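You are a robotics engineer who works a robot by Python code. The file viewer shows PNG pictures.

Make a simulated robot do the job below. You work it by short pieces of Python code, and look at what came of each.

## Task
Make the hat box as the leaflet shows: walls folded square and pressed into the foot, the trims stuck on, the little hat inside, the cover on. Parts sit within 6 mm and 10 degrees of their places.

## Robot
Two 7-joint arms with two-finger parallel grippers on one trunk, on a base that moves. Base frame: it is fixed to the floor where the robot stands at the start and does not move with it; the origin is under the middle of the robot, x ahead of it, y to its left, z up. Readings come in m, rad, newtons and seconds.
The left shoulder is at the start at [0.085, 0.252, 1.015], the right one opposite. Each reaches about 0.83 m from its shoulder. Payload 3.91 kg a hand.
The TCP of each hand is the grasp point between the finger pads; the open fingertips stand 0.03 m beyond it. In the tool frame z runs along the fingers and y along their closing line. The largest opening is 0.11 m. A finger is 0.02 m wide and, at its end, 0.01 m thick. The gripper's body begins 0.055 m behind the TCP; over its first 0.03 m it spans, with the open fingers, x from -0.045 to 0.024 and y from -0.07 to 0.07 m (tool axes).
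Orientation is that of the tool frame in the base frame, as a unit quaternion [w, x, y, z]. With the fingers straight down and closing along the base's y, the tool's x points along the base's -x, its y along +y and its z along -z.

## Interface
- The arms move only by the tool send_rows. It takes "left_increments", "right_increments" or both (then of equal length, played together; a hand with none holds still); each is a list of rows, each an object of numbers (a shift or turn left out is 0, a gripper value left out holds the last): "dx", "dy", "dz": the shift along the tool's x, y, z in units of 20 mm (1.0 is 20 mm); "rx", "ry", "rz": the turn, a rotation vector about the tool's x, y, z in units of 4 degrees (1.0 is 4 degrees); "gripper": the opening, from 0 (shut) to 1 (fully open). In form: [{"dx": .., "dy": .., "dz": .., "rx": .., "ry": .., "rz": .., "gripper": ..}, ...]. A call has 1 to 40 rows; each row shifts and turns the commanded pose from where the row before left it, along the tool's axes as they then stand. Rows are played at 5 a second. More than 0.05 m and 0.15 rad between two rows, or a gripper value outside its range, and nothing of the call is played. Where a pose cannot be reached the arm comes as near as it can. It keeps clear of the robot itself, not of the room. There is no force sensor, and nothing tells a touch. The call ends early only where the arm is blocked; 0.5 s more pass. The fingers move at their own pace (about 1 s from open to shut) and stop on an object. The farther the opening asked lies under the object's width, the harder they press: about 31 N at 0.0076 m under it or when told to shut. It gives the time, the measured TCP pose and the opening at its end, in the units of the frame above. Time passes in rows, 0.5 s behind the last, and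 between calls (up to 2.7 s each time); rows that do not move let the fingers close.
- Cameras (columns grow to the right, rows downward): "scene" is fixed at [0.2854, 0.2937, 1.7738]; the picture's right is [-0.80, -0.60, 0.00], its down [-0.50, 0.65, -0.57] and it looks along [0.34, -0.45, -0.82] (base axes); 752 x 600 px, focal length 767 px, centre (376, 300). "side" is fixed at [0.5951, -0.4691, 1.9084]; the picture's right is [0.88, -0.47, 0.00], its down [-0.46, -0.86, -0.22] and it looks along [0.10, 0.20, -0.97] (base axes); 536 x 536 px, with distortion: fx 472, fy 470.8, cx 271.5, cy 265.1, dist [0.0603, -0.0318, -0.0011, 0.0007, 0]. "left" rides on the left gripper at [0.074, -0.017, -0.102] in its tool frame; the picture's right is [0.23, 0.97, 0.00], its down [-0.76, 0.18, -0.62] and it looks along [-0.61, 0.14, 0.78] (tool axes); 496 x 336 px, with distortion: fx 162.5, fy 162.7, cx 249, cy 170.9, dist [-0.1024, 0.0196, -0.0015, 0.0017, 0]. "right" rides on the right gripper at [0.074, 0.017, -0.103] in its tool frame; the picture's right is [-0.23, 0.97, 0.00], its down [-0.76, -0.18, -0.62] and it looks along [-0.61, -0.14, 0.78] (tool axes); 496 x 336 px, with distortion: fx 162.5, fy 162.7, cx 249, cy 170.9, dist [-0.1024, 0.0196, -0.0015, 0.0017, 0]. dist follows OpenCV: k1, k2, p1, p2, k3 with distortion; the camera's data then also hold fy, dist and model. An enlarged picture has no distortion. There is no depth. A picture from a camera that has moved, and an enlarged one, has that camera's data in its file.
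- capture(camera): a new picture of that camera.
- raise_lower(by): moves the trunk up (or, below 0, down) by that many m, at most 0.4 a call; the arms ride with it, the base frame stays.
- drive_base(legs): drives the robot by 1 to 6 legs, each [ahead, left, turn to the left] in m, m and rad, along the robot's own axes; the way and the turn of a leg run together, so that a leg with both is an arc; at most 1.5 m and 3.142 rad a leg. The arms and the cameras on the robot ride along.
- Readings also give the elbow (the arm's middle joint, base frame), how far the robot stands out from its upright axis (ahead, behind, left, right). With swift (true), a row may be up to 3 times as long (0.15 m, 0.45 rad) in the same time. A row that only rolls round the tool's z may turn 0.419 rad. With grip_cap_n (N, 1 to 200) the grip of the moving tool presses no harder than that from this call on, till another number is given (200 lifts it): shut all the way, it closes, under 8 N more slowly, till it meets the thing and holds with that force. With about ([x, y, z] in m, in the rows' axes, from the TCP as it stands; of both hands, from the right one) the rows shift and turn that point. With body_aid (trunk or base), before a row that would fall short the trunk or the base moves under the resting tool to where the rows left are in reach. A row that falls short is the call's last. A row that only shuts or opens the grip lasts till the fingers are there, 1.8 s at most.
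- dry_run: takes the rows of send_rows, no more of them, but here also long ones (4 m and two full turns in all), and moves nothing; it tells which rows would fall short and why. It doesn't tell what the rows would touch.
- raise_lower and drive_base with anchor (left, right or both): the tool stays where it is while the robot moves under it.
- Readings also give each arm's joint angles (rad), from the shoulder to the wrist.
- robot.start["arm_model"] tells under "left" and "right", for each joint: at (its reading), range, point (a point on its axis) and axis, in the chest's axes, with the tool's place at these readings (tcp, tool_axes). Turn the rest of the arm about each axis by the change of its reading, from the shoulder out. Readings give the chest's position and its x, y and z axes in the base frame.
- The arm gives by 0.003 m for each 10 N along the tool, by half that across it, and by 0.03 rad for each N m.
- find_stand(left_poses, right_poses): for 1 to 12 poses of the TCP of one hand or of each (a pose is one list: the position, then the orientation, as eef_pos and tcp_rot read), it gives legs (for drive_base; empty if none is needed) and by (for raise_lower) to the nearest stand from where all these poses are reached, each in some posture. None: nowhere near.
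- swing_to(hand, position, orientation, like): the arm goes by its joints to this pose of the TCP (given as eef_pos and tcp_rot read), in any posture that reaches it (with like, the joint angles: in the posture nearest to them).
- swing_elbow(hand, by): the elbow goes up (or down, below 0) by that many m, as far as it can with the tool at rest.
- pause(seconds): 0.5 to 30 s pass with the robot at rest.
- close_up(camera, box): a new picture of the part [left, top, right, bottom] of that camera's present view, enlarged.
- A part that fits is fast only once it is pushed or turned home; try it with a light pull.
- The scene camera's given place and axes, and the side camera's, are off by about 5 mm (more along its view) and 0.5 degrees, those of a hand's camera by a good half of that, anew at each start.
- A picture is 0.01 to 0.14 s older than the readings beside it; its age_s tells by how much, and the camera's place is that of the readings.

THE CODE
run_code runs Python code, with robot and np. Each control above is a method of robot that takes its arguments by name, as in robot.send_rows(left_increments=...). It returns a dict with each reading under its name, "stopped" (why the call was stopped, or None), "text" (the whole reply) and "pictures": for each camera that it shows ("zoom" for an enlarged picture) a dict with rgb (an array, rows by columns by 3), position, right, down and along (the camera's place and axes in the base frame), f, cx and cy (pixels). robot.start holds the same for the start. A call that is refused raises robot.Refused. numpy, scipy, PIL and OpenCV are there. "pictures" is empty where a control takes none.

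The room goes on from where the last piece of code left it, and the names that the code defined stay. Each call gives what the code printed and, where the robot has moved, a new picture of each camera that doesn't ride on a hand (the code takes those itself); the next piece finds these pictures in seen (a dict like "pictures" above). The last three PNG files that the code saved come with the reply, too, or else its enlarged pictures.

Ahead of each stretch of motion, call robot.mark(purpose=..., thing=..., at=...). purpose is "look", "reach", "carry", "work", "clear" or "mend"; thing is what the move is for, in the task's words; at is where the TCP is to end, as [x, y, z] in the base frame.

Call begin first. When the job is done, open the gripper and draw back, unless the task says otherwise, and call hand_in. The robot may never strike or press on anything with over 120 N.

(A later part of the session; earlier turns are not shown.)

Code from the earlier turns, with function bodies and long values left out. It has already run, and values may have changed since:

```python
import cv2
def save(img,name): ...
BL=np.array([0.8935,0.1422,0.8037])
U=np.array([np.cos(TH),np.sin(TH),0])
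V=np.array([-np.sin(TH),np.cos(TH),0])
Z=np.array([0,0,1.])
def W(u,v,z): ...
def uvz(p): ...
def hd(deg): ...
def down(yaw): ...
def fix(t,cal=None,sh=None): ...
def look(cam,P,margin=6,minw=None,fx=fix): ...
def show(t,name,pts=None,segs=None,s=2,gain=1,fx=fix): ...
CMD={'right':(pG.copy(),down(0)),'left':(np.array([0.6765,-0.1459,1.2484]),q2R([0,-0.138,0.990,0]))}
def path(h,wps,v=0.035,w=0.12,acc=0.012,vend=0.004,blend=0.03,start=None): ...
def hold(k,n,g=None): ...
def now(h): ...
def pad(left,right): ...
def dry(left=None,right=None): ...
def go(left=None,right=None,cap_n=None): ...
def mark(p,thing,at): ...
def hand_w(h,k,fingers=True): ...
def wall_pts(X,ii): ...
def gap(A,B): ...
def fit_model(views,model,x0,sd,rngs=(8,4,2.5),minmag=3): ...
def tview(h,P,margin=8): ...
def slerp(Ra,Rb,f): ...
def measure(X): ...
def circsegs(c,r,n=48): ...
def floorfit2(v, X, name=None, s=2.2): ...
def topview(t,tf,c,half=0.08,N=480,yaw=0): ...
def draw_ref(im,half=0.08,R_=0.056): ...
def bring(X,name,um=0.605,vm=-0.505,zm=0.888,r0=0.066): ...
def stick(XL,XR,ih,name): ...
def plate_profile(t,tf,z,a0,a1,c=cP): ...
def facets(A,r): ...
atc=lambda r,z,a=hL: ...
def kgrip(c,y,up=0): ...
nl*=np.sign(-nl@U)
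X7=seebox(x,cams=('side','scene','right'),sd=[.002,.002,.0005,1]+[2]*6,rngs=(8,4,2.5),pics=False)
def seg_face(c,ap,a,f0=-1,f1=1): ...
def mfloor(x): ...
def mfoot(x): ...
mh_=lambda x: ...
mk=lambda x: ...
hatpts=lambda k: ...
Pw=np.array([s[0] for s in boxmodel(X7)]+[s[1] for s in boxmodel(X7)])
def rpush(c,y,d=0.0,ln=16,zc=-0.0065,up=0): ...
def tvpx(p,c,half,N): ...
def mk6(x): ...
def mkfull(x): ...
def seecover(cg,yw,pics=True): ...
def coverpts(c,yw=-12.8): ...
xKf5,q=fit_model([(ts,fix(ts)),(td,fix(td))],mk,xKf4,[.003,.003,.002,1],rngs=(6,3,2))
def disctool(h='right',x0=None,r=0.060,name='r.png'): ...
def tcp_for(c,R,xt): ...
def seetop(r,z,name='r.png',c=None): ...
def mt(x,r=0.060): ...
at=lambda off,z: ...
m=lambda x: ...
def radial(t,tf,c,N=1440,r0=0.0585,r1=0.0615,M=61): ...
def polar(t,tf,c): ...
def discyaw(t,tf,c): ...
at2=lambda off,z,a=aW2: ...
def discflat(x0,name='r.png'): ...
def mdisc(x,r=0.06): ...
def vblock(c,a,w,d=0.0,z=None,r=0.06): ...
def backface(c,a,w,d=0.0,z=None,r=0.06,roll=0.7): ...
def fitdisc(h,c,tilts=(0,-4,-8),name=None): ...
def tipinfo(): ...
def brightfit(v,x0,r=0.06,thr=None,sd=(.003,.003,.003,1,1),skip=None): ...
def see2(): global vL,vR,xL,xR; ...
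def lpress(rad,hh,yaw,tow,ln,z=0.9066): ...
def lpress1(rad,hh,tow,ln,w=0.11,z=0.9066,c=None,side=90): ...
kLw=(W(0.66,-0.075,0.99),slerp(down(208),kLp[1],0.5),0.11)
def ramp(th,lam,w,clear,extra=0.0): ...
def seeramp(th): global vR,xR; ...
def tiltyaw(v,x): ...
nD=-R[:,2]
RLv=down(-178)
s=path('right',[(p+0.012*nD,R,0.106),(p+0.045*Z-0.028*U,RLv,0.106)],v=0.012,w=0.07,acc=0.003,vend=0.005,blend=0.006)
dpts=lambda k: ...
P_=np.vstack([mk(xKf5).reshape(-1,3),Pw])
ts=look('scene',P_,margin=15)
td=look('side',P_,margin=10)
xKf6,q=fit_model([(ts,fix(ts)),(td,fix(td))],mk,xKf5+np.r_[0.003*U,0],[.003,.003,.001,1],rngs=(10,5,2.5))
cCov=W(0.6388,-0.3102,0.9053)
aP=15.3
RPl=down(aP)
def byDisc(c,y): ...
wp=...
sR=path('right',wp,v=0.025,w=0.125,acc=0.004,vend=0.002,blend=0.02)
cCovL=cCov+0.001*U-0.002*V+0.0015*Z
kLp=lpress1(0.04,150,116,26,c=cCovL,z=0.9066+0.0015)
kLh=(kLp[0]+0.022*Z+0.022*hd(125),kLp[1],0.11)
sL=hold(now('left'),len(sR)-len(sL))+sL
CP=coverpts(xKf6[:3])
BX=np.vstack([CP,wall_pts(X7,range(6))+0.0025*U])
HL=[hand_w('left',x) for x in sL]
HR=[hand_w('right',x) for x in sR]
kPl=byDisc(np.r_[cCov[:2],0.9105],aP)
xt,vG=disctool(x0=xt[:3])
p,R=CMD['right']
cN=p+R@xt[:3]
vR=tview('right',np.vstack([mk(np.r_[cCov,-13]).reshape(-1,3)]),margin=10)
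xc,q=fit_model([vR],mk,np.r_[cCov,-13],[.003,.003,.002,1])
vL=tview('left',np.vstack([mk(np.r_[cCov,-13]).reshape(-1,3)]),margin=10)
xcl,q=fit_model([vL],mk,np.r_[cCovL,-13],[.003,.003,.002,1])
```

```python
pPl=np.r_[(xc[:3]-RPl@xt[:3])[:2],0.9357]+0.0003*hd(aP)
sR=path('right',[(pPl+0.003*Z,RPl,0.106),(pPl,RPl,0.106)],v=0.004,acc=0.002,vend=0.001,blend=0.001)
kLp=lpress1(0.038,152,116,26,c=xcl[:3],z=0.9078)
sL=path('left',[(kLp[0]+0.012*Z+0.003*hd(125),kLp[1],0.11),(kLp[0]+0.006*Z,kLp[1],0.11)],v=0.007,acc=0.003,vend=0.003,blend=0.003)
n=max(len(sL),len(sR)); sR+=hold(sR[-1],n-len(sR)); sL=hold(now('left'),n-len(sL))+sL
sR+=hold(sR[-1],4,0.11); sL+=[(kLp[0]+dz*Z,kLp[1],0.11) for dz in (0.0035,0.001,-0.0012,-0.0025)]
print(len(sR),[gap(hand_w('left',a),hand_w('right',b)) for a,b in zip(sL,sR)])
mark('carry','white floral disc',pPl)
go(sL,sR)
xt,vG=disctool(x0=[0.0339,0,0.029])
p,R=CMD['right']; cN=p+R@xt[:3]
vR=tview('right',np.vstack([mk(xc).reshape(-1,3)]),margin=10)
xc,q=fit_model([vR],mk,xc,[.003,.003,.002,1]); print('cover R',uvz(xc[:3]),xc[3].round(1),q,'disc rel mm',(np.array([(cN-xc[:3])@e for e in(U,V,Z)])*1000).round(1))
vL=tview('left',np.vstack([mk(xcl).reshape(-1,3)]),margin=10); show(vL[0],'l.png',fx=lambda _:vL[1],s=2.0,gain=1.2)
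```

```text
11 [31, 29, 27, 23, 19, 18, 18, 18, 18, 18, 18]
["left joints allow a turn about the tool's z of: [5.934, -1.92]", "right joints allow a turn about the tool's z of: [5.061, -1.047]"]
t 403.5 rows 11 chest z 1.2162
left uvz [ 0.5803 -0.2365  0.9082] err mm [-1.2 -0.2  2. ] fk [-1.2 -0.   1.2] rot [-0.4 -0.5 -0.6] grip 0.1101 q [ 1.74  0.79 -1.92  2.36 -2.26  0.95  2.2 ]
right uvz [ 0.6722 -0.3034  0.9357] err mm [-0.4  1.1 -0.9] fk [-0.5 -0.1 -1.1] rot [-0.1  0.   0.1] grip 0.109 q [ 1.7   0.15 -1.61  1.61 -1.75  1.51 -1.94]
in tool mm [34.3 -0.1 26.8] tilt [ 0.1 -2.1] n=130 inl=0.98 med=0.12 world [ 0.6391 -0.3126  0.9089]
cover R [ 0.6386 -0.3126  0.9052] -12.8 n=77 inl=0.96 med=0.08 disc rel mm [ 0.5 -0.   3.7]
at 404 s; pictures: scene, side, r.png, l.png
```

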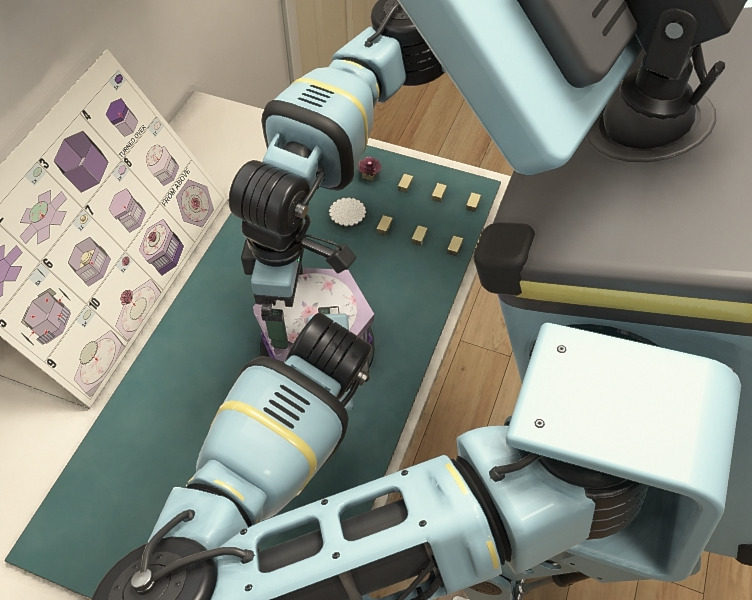

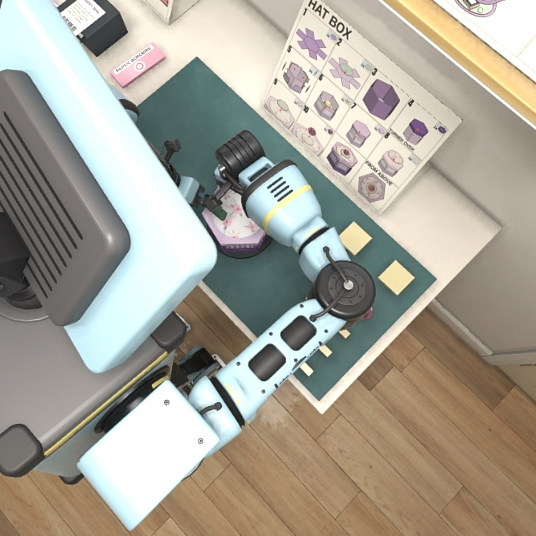

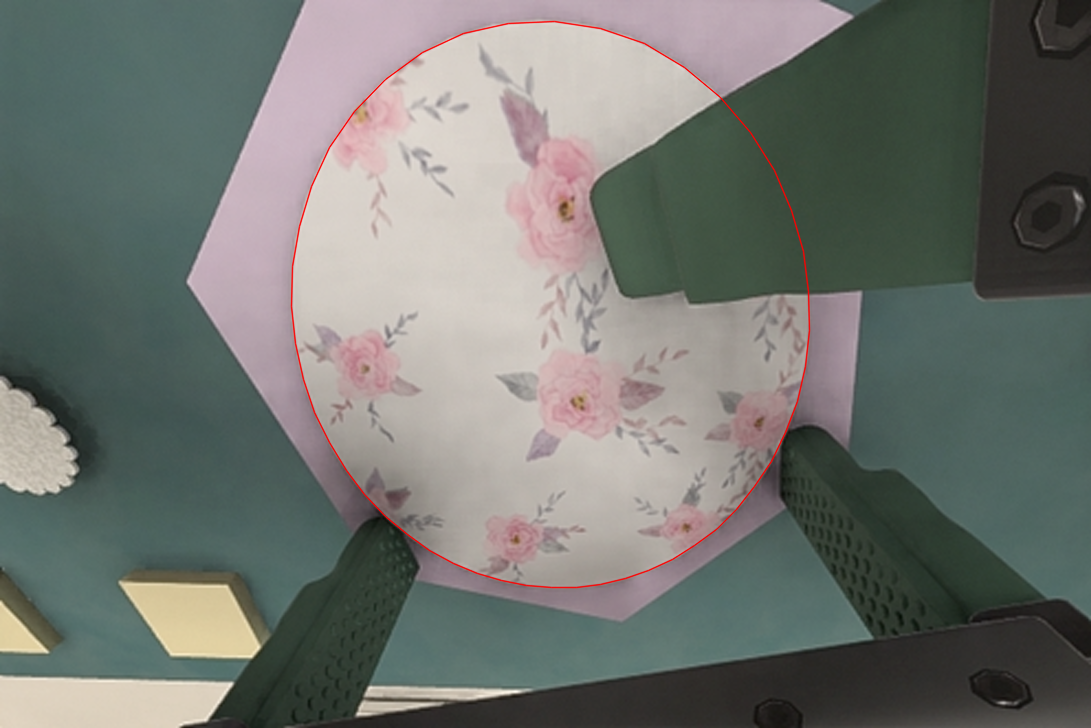

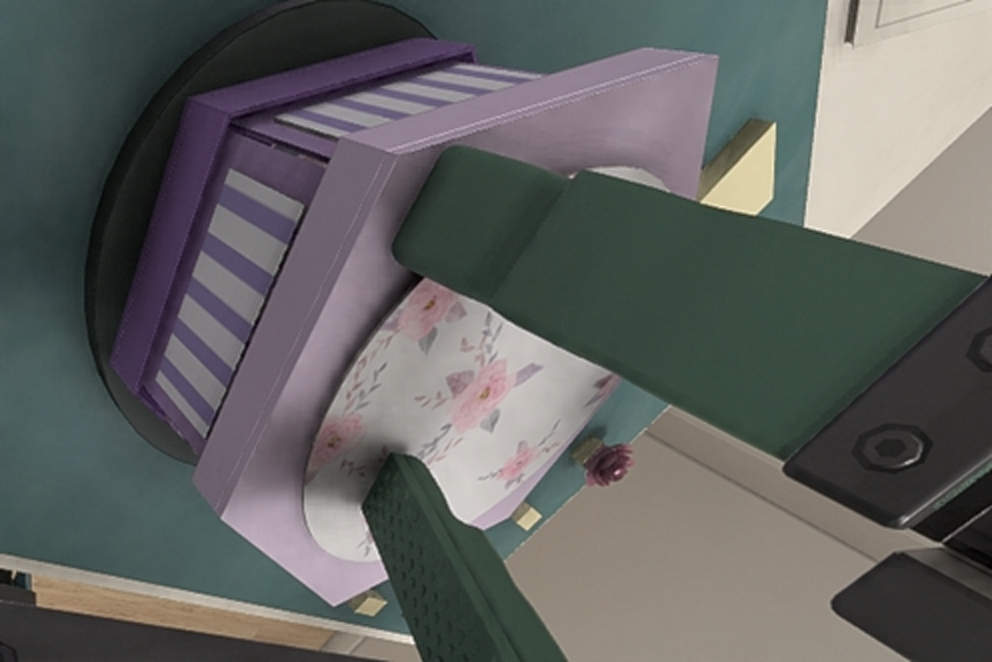

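```python
kl=now('left'); kr=now('right'); b=hd(aP)
sR=[(kr[0]+d*b+z*Z,kr[1],0.11) for d,z in ((0.001,0.0001),(0.003,0.0003),(0.006,0.0006),(0.009,0.002),(0.012,0.007),(0.013,0.014))]
sL=[(kl[0]-z*Z,kl[1],0.11) for z in (0.0006,0.001,0.0014,0.0014,0.0014,0.0014)]
print('L-box',gap(hand_w('left',sL[-1],fingers=False),BX))
mark('clear','white floral disc',sR[-1][0])
go(sL,sR)
vR=tview('right',np.vstack([mk(xc).reshape(-1,3)]),margin=10)
xc,q=fit_model([vR],mk,xc,[.003,.003,.002,1]); print('cover R',uvz(xc[:3]),xc[3].round(1),q)
xd,q=fit_model([vR],mdisc,np.r_[xc[:3]+0.0013*Z,0,0],[.003,.003,.002,1,1],rngs=(12,6,3)); print('disc',xd[3:].round(1),q,'rel mm',(np.array([(xd[:3]-xc[:3])@e for e in(U,V,Z)])*1000).round(1),discyaw(vR[0],vR[1],xd[:3]))
show(vR[0],'r.png',segs=list(mdisc(xd)),fx=lambda _:vR[1],s=2.0,gain=1.2)
vL=tview('left',np.vstack([mk(xcl).reshape(-1,3)]),margin=10); show(vL[0],'l.png',fx=lambda _:vL[1],s=2.0,gain=1.2)
```

```text
L-box 59
["left joints allow a turn about the tool's z of: [5.934, -1.92]", "right joints allow a turn about the tool's z of: [5.061, -1.047]"]
t 405.1 rows 6 chest z 1.2161
left uvz [ 0.5803 -0.2365  0.9068] err mm [-0.3 -0.   0.2] fk [-1.3 -1.1  1.6] rot [-0.6 -0.7 -0.4] grip 0.1101 q [ 1.73  0.79 -1.92  2.36 -2.26  0.94  2.2 ]
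right uvz [ 0.6848 -0.3     0.9497] err mm [-0.4 -0.8  0.9] fk [-0.9  0.4  0.8] rot [0.1 0.1 0.3] grip 0.11 q [ 1.73  0.13 -1.59  1.56 -1.72  1.53 -1.98]
cover R [ 0.6386 -0.3125  0.9042] -12.9 n=78 inl=0.99 med=0.11
disc [-0.3 -0.2] n=106 inl=0.92 med=0.12 rel mm [ 0.7 -0.7  1.4] (np.float32(-12.542847), np.float32(0.8940307))
at 405 s; pictures: scene, side, r.png, l.png
```

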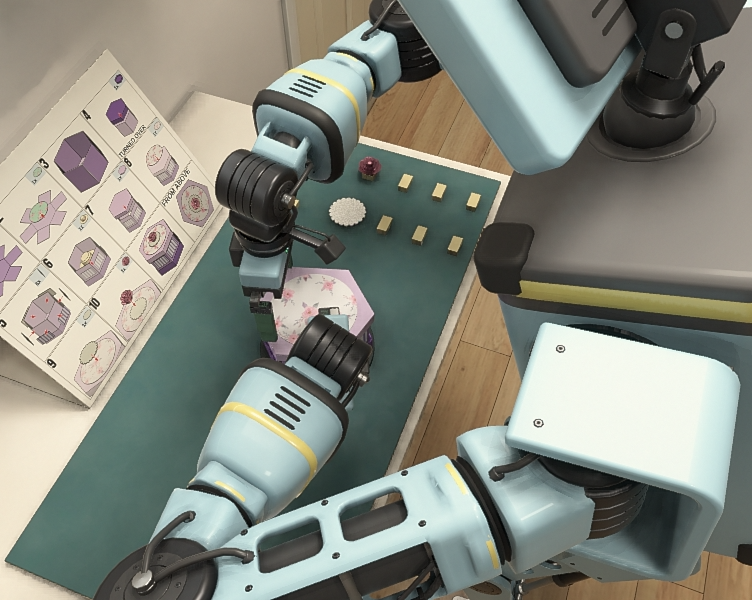

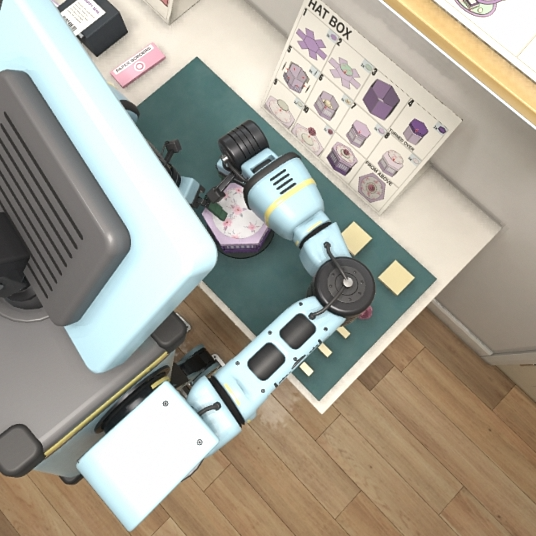

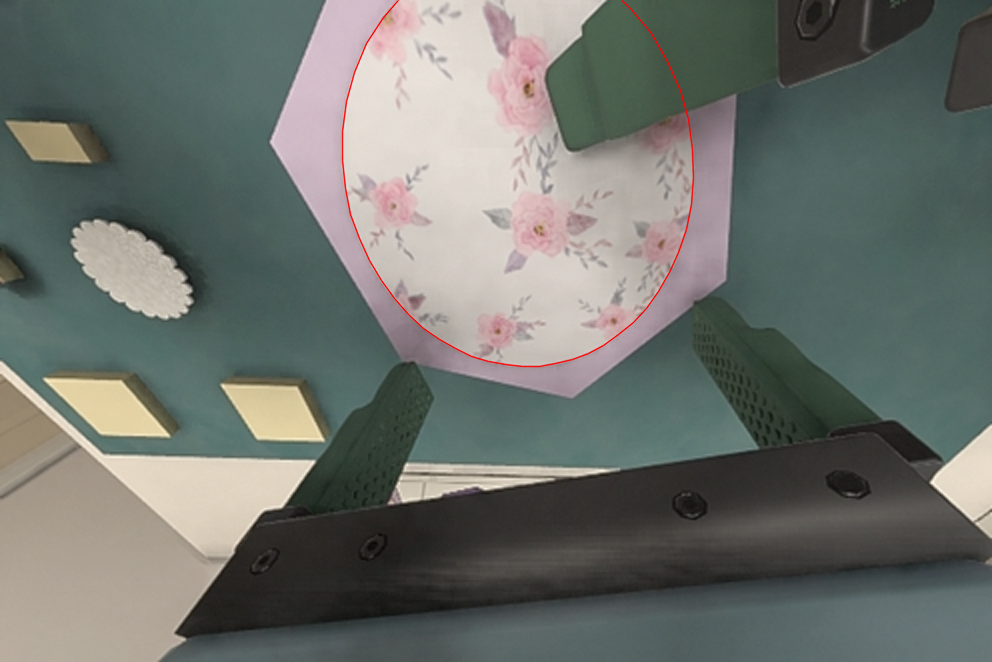

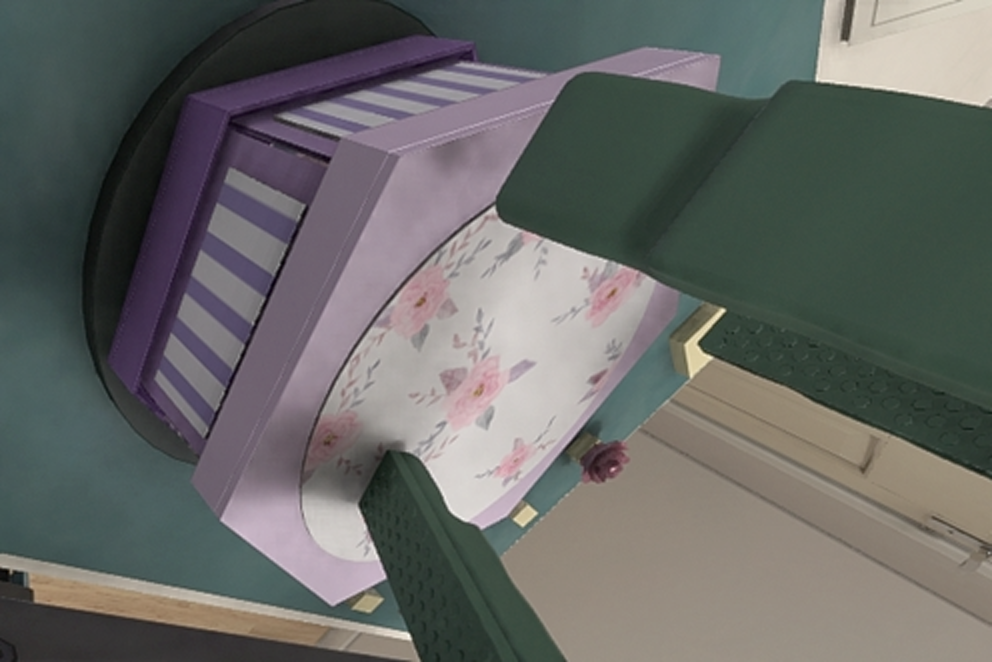

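```python
kl=now('left'); kr=now('right')
sL=path('left',[(kl[0]+0.018*Z+0.006*hd(100),),(kl[0]+0.05*Z+0.07*hd(75),slerp(kl[1],kLw[1],.4)),(W(0.66,-0.05,1.0),down(200))],v=0.03,acc=0.007,vend=0.003,blend=0.012)
RPr=down(0); pHv=np.r_[xd[:2],0.9475]
sR=path('right',[(kr[0]+0.014*Z-0.008*hd(aP),kr[1],0.10),(pHv+0.014*Z+0.008*hd(aP),slerp(kr[1],RPr,.8),0.02),(pHv,RPr,0.0)],v=0.008,acc=0.003,vend=0.003,blend=0.008)
S_,n=pad(sL,sR); HL=[hand_w('left',x) for x in S_['left']]; HR=[hand_w('right',x) for x in S_['right']]
print(n,len(sR),'hands',[gap(a,b) for a,b in zip(HL,HR)]); print('L-box',[gap(a,BX) for a in HL]); print('R-box',[gap(a,BX) for a in HR])
dry(sL,sR)
```

```text
13 11 hands [32, 30, 25, 14, 15, 31, 49, 68, 85, 99, 110, 119, 124]
L-box [3, 11, 19, 27, 36, 50, 62, 76, 92, 107, 120, 129, 135]
R-box [16, 19, 24, 28, 28, 27, 27, 24, 19, 15, 12, 12, 12]
every row is in reach
at 405 s; pictures: scene, side
```

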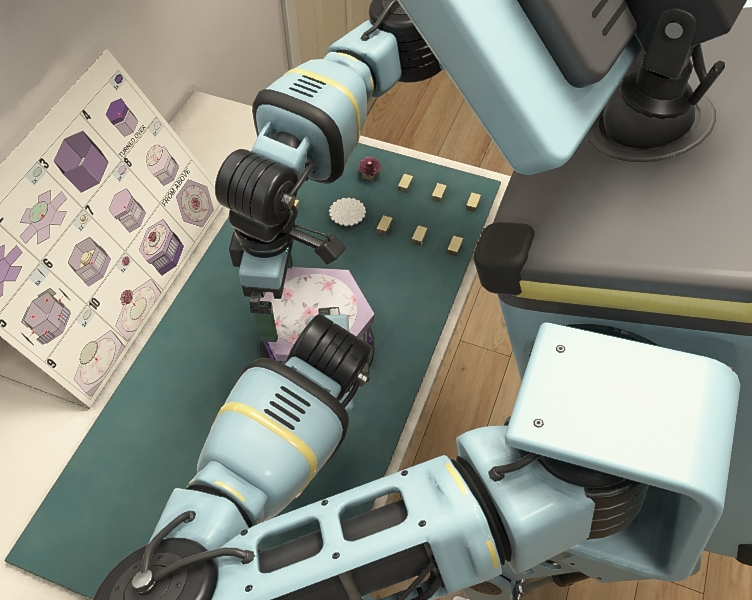

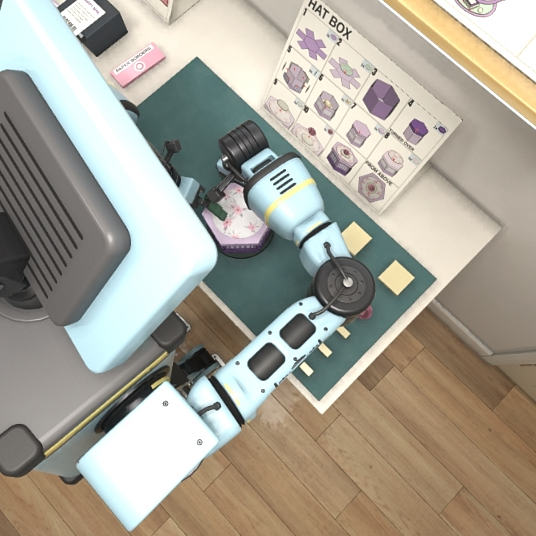

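```python
sR=hold(kr,2)+sR
print([gap(hand_w('left',a),hand_w('right',b)) for a,b in zip(sL,sR)])
mark('reach','white floral disc',pHv)
go(sL,sR,cap_n=22)
def relcheck(r,z,name='r.png',pics=True):
    global xc,xd,vR
    vR=tview('right',np.vstack([mk(xc).reshape(-1,3)]),margin=10)
    xc,q=fit_model([vR],mk,xc,[.003,.003,.002,1]); print('cover R',uvz(xc[:3]),xc[3].round(1),q)
    xd,q=fit_model([vR],lambda x:circsegs(x[:3],r),xc[:3]+z*Z,[.003,.003,.002],rngs=(12,6,3)); print('part',q,'rel mm',(np.array([(xd[:3]-xc[:3])@e for e in(U,V,Z)])*1000).round(1))
    if pics: show(vR[0],name,segs=list(circsegs(xd,r)),fx=lambda _:vR[1],s=2.0,gain=1.2)
relcheck(0.06,0.0013)
ts=look('scene',P_,margin=15); show(ts,'sc.png',s=1.2,gain=1.2)
```

```text
[33, 31, 28, 18, 13, 24, 48, 65, 82, 97, 109, 118, 124]
["left joints allow a turn about the tool's z of: [4.363, -1.571]", "right joints allow a turn about the tool's z of: [4.712, -1.396]"]
t 408.2 rows 13 chest z 1.2182
left uvz [ 0.66 -0.05  1.  ] err mm [-0.6  0.8  1.1] fk [ 0.6 -0.3  1.3] rot [ 0.2  0.1 -0.2] grip 0.1101 q [ 2.12  1.03 -1.92  2.08 -1.54  1.39  1.37]
right uvz [ 0.6393 -0.3132  0.9475] err mm [-1.8  0.3  1.7] fk [-0.4 -0.8  0.5] rot [-0.  -0.2  0.2] grip 0.0327 q [ 1.7   0.2  -1.6   1.77 -1.76  1.54 -1.57]
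cover R [ 0.6388 -0.3113  0.9049] -13.0 n=152 inl=0.97 med=0.12
part n=114 inl=0.89 med=0.15 rel mm [ 0.6 -0.8  1.4]
at 409 s; pictures: scene, side, r.png, sc.png
```

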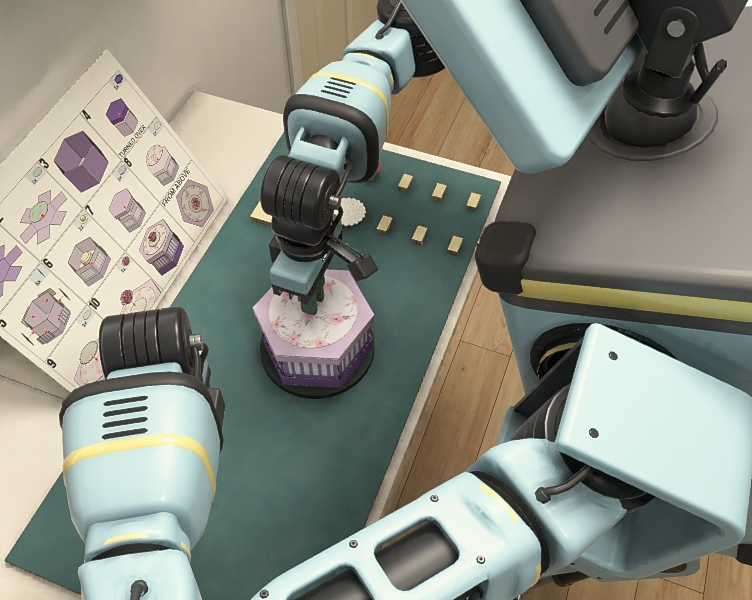

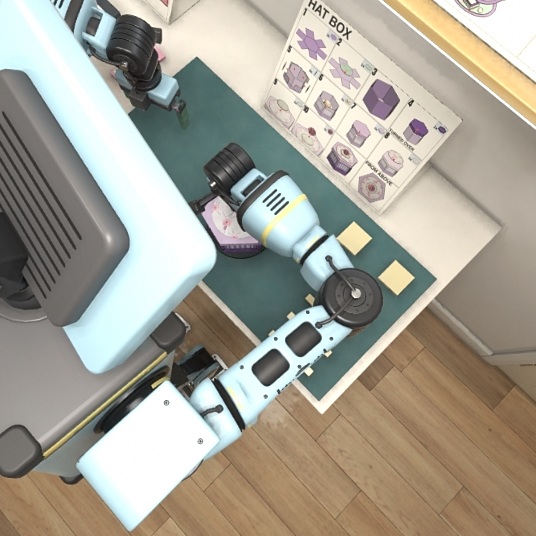

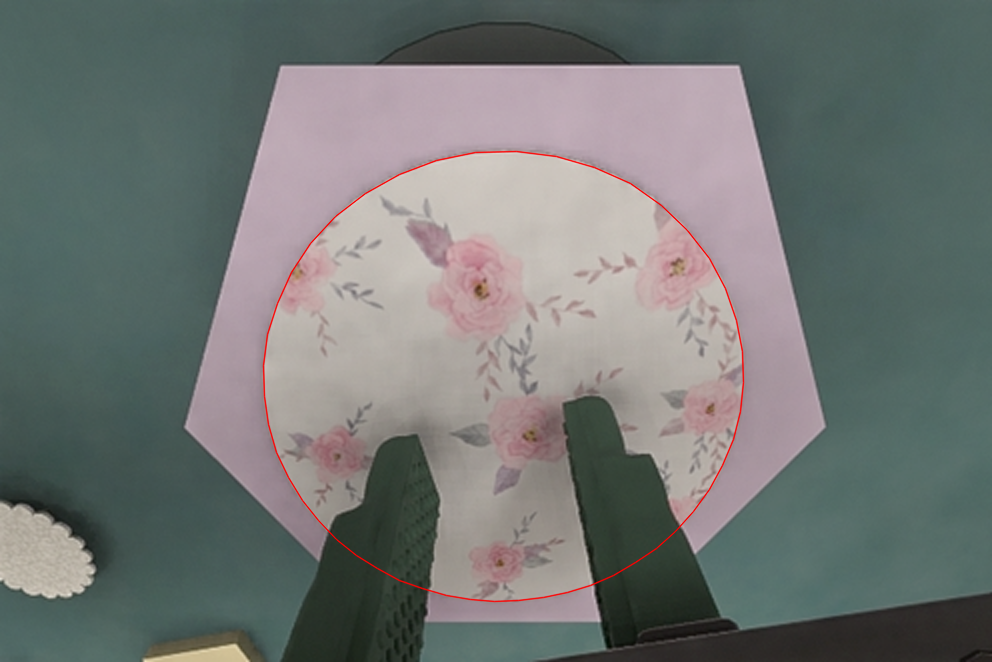

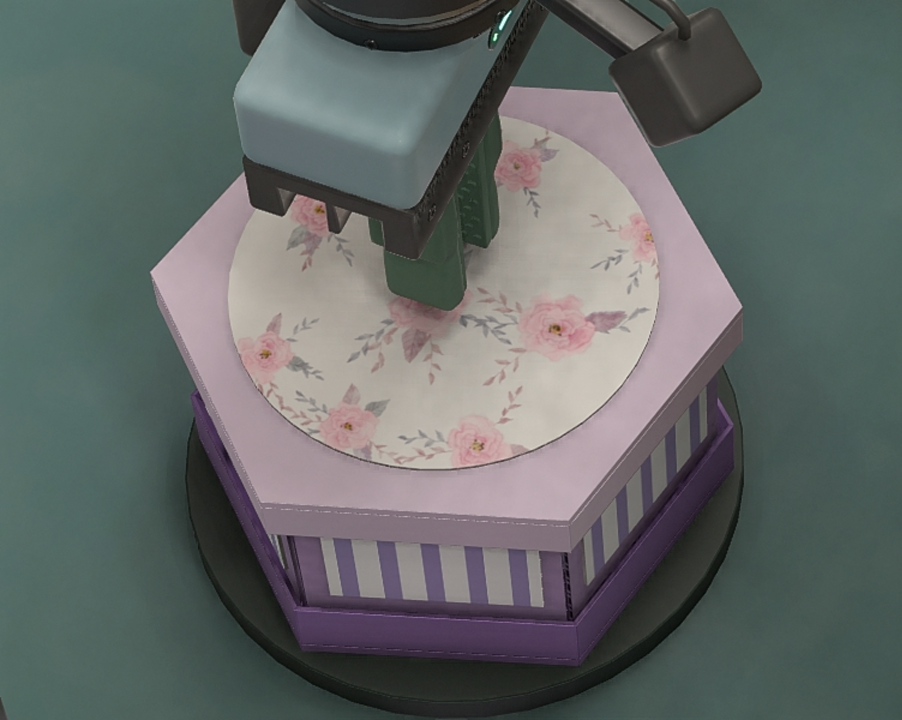

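```python
pPr=np.r_[xd[:2],0.9268]
s=path('right',[(pPr+0.0105*Z,RPr,0.0),(pPr,RPr,0.0)],v=0.005,acc=0.003,vend=0.001,blend=0.0); s+=hold(s[-1],3)
mark('work','white floral disc',pPr)
go(right=s)
cDo=W(0.6935,-0.562,0.822); RD=down(0); pH=cDo+0.05*Z
s=path('right',[(pPr+0.05*Z,RPr,0.0),(W(0.675,-0.47,0.968),RD,0.05),(pH+0.04*Z+0.005*V,RD,0.078),(pH,RD,0.078)],v=0.035,acc=0.009,vend=0.003,blend=0.025)
print([gap(hand_w('right',x),BX) for x in s]); dry(right=s)
mark('reach','doily',pH)
go(right=s)
vDo=tview('right',circsegs(cDo,0.06)[:,0],margin=8)
xo,q=fit_model([vDo],lambda x:circsegs(x[:3],x[3]),np.r_[cDo,0.029],[.003,.003,.001,.002],rngs=(14,8,6)); print('doily R',uvz(xo[:3]),xo[3],q)
show(vDo[0],'r.png',segs=list(circsegs(xo[:3],xo[3])),fx=lambda _:vDo[1],s=2.2,gain=1.1)
ts=look('scene',circsegs(cDo,0.05)[:,0],margin=5); show(ts,'sc2.png',s=1.2,gain=1.1); tsDo=ts
ts=look('scene',P_,margin=15); show(ts,'sc.png',s=1.2,gain=1.2)
```

```text
["right joints allow a turn about the tool's z of: [4.712, -1.396]"]
t 410.8 rows 9 chest z 1.2175
left uvz [ 0.66 -0.05  1.  ] err mm [-0.2  0.6  2.1] fk [-0.6 -0.8  0.4] rot [ 0.5  0.1 -0.1] grip 0.1101 q [ 2.12  1.03 -1.92  2.08 -1.54  1.39  1.37]
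right uvz [ 0.6394 -0.3121  0.9268] err mm [-1.5  0.1  9.7] fk [-0.2  0.8  9.1] rot [ 0.3 -0.2  0.2] grip 0.0004 q [ 1.68  0.19 -1.61  1.75 -1.78  1.52 -1.58]
[3, 8, 26, 39, 39, 37, 37, 52, 70, 87, 104, 117, 119, 118, 118]
every row is in reach
["right joints allow a turn about the tool's z of: [5.236, -0.873]"]
t 414.3 rows 15 chest z 1.2178
left uvz [ 0.66 -0.05  1.  ] err mm [-0.8 -0.   1.8] fk [0.3 0.1 0.9] rot [ 0.5  0.1 -0.1] grip 0.1101 q [ 2.12  1.03 -1.92  2.08 -1.54  1.39  1.37]
right uvz [ 0.6935 -0.562   0.872 ] err mm [-2.3  0.7  0.5] fk [-0.2  1.9  0.5] rot [ 0.2 -0.1  0.2] grip 0.0783 q [ 1.57  0.82 -1.62  1.84 -1.85  1.36 -2.1 ]
doily R [ 0.6942 -0.5619  0.8221] 0.029607775721347866 n=144 inl=0.31 med=0.91
at 414 s; pictures: scene, side, r.png, sc2.png, sc.png
```

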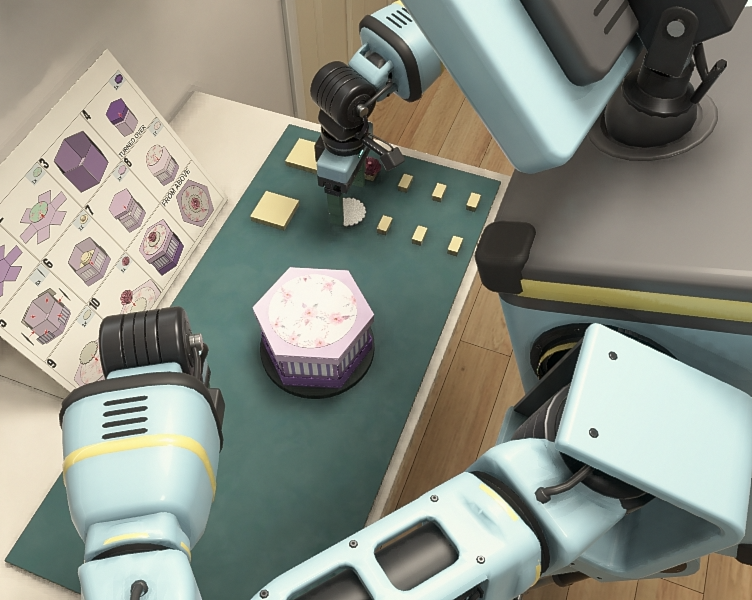

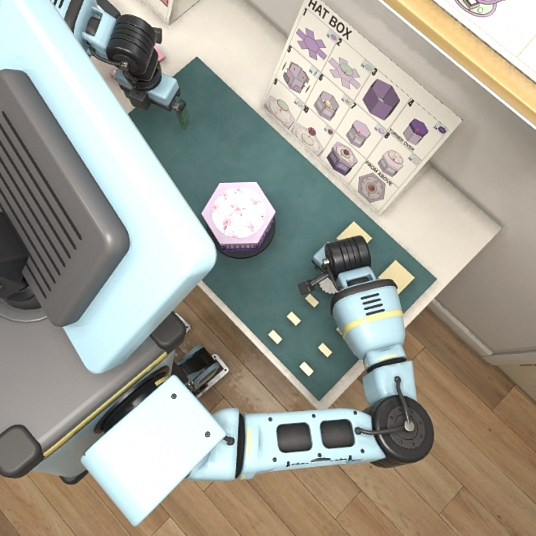

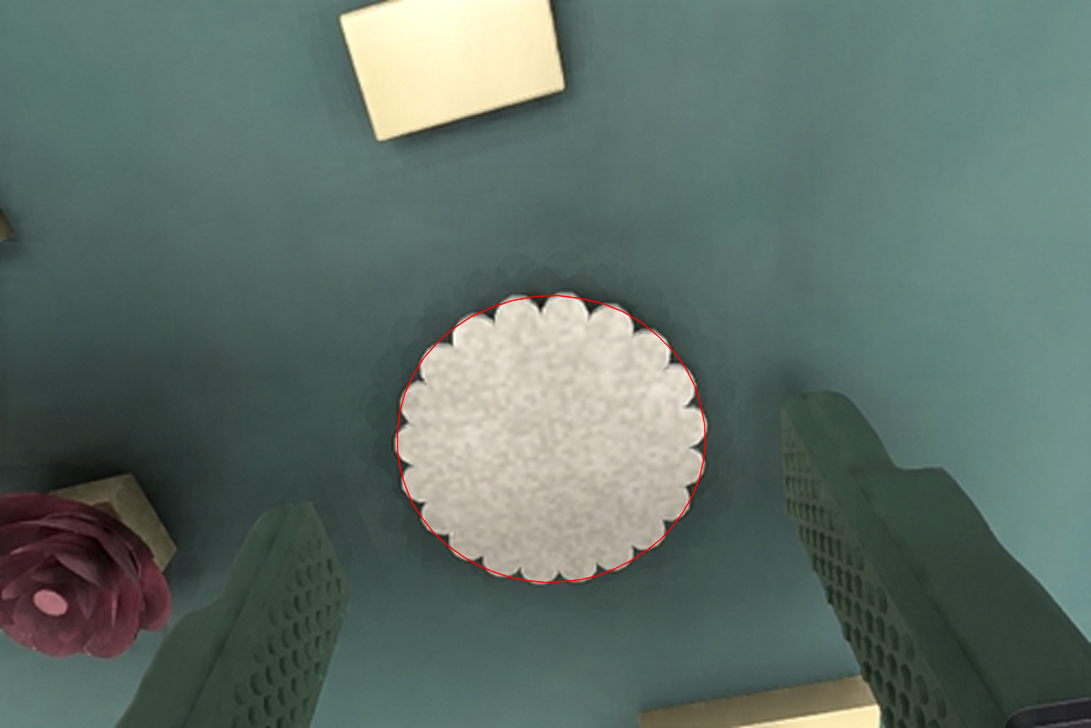

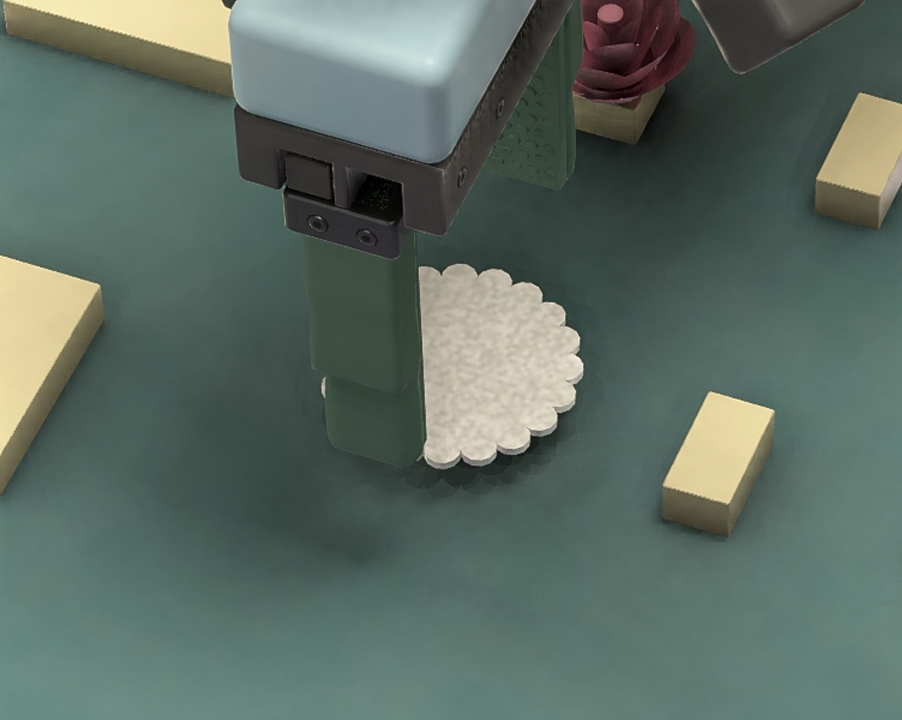

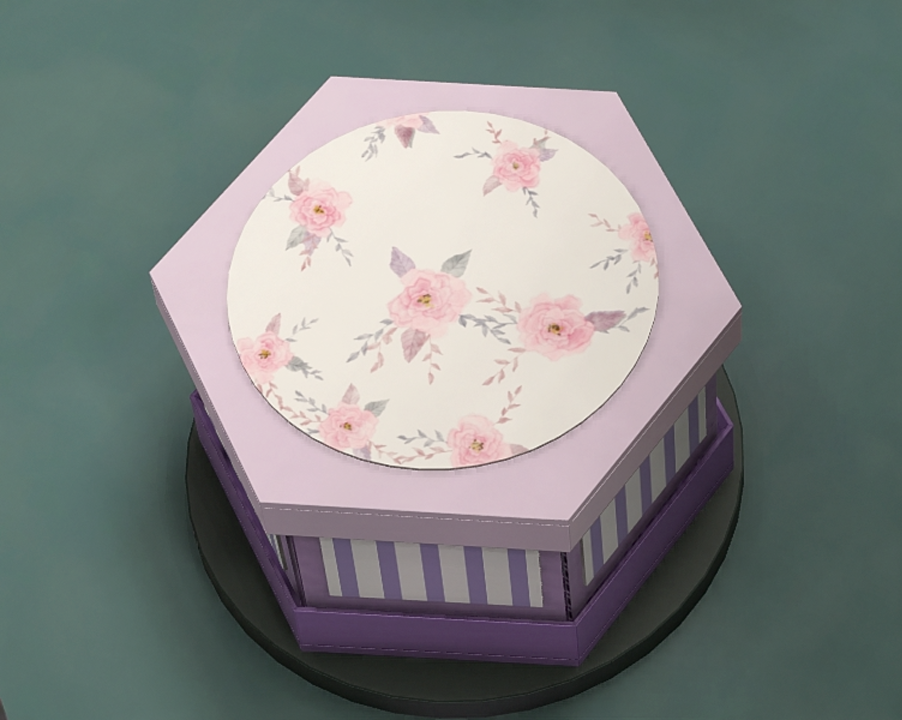

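```python
pG=np.r_[xo[:2],0.8468]
s=path('right',[(pG+0.010*Z,RD,0.072),(pG,RD,0.068)],v=0.009,acc=0.004,vend=0.002,blend=0.003); s+=hold(s[-1],4,0.052)
mark('reach','doily',pG)
go(right=s,cap_n=12)
def doily_tool(x0):
    p,R=CMD['right']; v=tview('right',circsegs(p+R@np.array(x0),0.05)[:,0],margin=8)
    def m(x): return p+R@x[:3]+circsegs(np.zeros(3),0.0296)
    x,q=fit_model([v],m,x0,[.003,.003,.002],rngs=(14,8,7)); print('doily in tool',(x*1000).round(1),q)
    show(v[0],'r.png',segs=list(m(x)),fx=lambda _:v[1],s=2.0,gain=1.1); return x
xdt=doily_tool([0,0,0.0245])
```

```text
["right joints allow a turn about the tool's z of: [5.236, -0.873]"]
t 417.5 rows 9 chest z 1.2178
left uvz [ 0.66 -0.05  1.  ] err mm [-0.9 -0.   1.7] fk [0.3 0.1 0.9] rot [ 0.5  0.1 -0.1] grip 0.1101 q [ 2.12  1.03 -1.92  2.08 -1.54  1.39  1.37]
right uvz [ 0.6942 -0.5619  0.8468] err mm [-0.3 -0.4  0. ] fk [ 0.3  1.  -0.2] rot [ 0.3 -0.   0.2] grip 0.0593 q [ 1.53  0.8  -1.63  1.79 -1.89  1.32 -2.11]
doily in tool [ 0.7 -0.1 24.2] n=143 inl=0.26 med=1.25
at 418 s; pictures: scene, side, r.png
```

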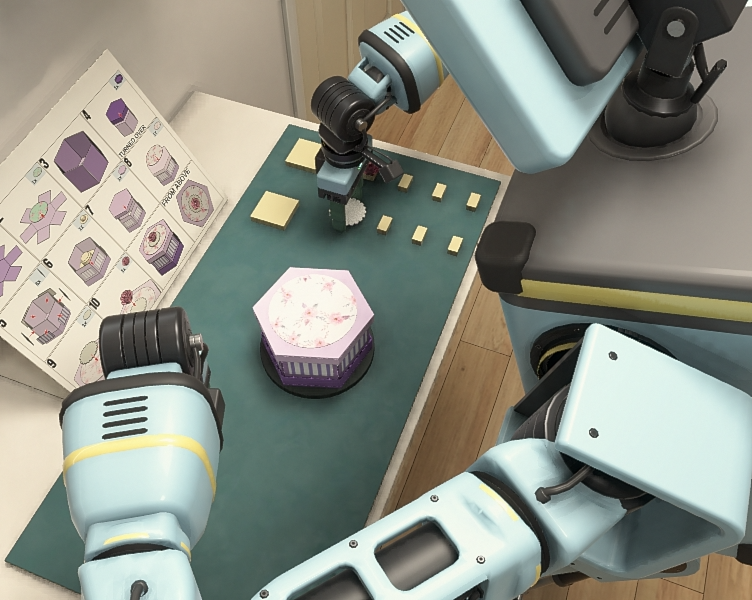

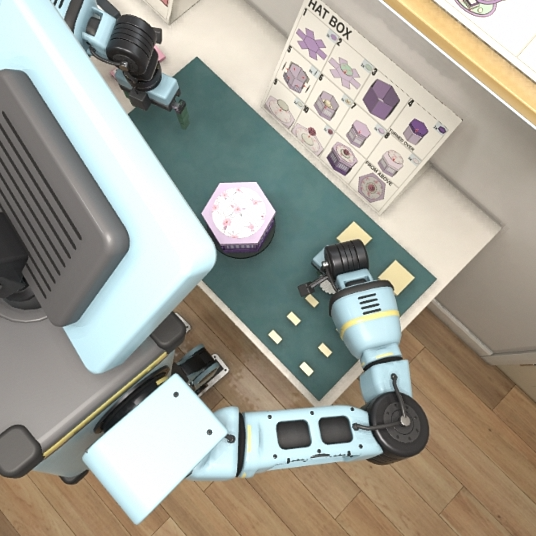

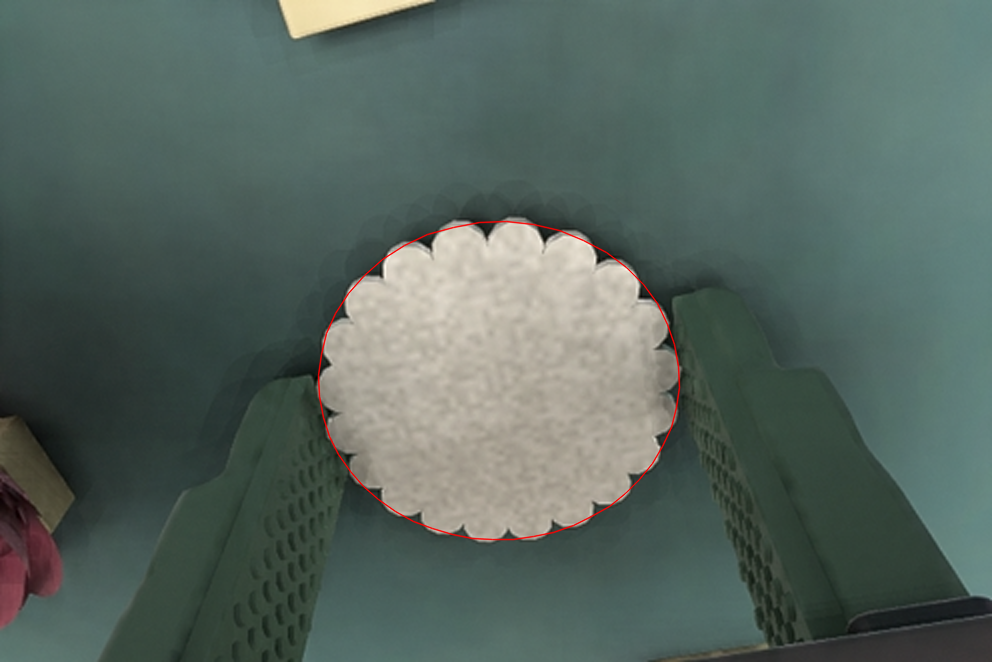

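```python
RD2=down(-13); cTop=W(0.6391,-0.3117,0.9063)
pPl=np.r_[(cTop-RD2@np.array([0.0003,0,0]))[:2],0.9368]
s=path('right',[(pG+0.07*Z+0.005*V,RD,0.052),(W(0.675,-0.47,0.965),down(-6)),(pPl+0.028*Z,RD2),(pPl+0.007*Z,RD2)],v=0.03,acc=0.007,vend=0.002,blend=0.028)
print(len(s),[gap(hand_w('right',x),BX) for x in s])
mark('carry','doily',s[-1][0])
go(right=s)
relcheck(0.06,0.0013,name='r2.png'); cFl=xd.copy()
p,R=CMD['right']; cN=p+R@np.array([0.0003,0,0.0245]); print('doily over disc by mm',(np.array([(cN-cFl)@e for e in(U,V,Z)])*1000).round(1),'over cover',(np.array([(cN-xc[:3])@e for e in(U,V,Z)])*1000).round(1))
```

```text
17 [116, 115, 116, 121, 123, 106, 84, 64, 43, 30, 30, 30, 30, 28, 24, 15, 9]
["right joints allow a turn about the tool's z of: [4.538, -1.571]"]
t 421.4 rows 17 chest z 1.2163
left uvz [ 0.66 -0.05  1.  ] err mm [-0.9  0.1  1.7] fk [-0.5 -0.3  1.6] rot [ 0.5  0.1 -0.1] grip 0.1101 q [ 2.14  1.03 -1.94  2.08 -1.53  1.39  1.37]
right uvz [ 0.6394 -0.3118  0.9438] err mm [-0.1  1.6  0.4] fk [-0.6  0.9  0.9] rot [-0.1  0.  -0.1] grip 0.0593 q [ 1.69  0.19 -1.59  1.76 -1.77  1.56 -1.35]
cover R [ 0.6386 -0.3123  0.9046] -12.8 n=130 inl=0.98 med=0.10
part n=118 inl=0.89 med=0.15 rel mm [ 0.6 -0.8  1.5]
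doily over disc by mm [-0.1  1.3 13.2] over cover [ 0.5  0.6 14.7]
at 421 s; pictures: scene, side, r2.png
```

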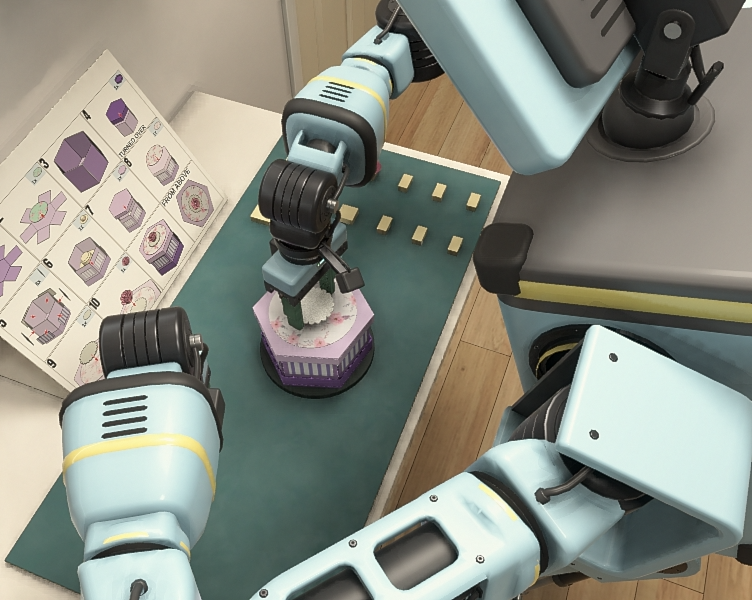

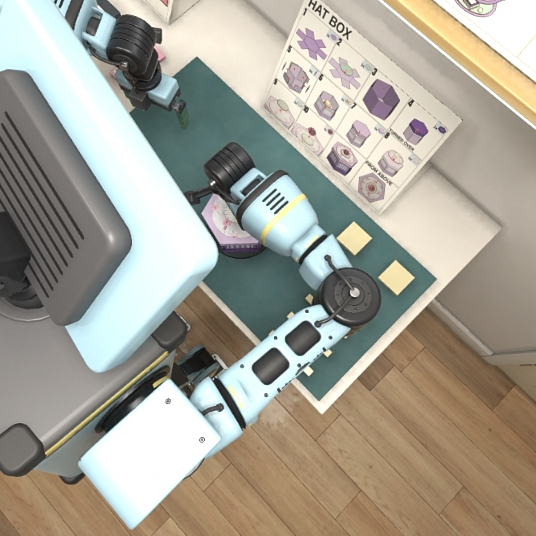

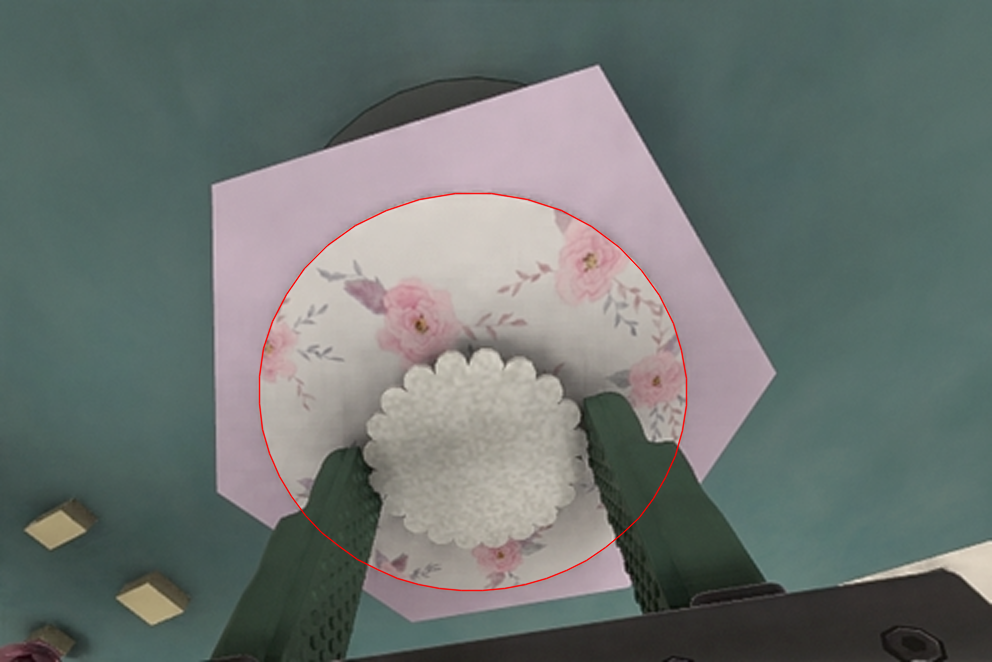

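```python
pPl=np.r_[(CMD['right'][0]-0.001*V-0.0001*U)[:2],0.9367]
s=path('right',[(pPl+0.002*Z,RD2,0.052),(pPl,RD2,0.052)],v=0.004,acc=0.002,vend=0.001,blend=0.001)
mark('carry','doily',pPl)
go(right=s)
s=[(pPl,RD2,0.068)]*3+[(pPl+z*Z,RD2,0.068) for z in (0.003,0.008,0.012)]
mark('clear','doily',s[-1][0])
go(right=s)
relcheck(0.06,0.0013,pics=False); cFl=xd.copy()
im=np.ascontiguousarray(topview(vR[0],vR[1],cFl+0.002*Z,0.045,900,0))
for a,b in circsegs(cFl,0.030): cv2.line(im,tvpx(a,cFl,.045,900),tvpx(b,cFl,.045,900),(255,0,0),1,cv2.LINE_AA)
save(im,'top.png'); show(vR[0],'r.png',fx=lambda _:vR[1],s=2.0,gain=1.1)
```

```text
["right joints allow a turn about the tool's z of: [4.538, -1.571]"]
t 422.5 rows 4 chest z 1.2163
left uvz [ 0.66 -0.05  1.  ] err mm [-0.9  0.1  1.6] fk [-0.5 -0.4  1.6] rot [ 0.5  0.1 -0.1] grip 0.1101 q [ 2.14  1.03 -1.94  2.08 -1.53  1.39  1.37]
right uvz [ 0.6393 -0.3128  0.9367] err mm [-1.6 -0.6  0.9] fk [-1.4  0.3  1.3] rot [-0.1  0.  -0.1] grip 0.0593 q [ 1.68  0.19 -1.6   1.76 -1.78  1.55 -1.35]
["right joints allow a turn about the tool's z of: [4.538, -1.571]"]
t 424.3 rows 6 chest z 1.2163
left uvz [ 0.66 -0.05  1.  ] err mm [-0.9  0.1  1.6] fk [-0.5 -0.4  1.6] rot [ 0.5  0.1 -0.1] grip 0.1101 q [ 2.14  1.03 -1.94  2.08 -1.53  1.39  1.37]
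right uvz [ 0.6393 -0.3128  0.9487] err mm [0.5 0.2 0.2] fk [-0.5  0.1 -0.2] rot [-0.  -0.1 -0.1] grip 0.0683 q [ 1.7   0.19 -1.58  1.76 -1.76  1.56 -1.35]
cover R [ 0.6378 -0.3115  0.9052] -12.8 n=132 inl=0.95 med=0.10
part n=122 inl=0.89 med=0.13 rel mm [ 0.6 -0.8  1.6]
at 424 s; pictures: scene, side, top.png, r.png
```

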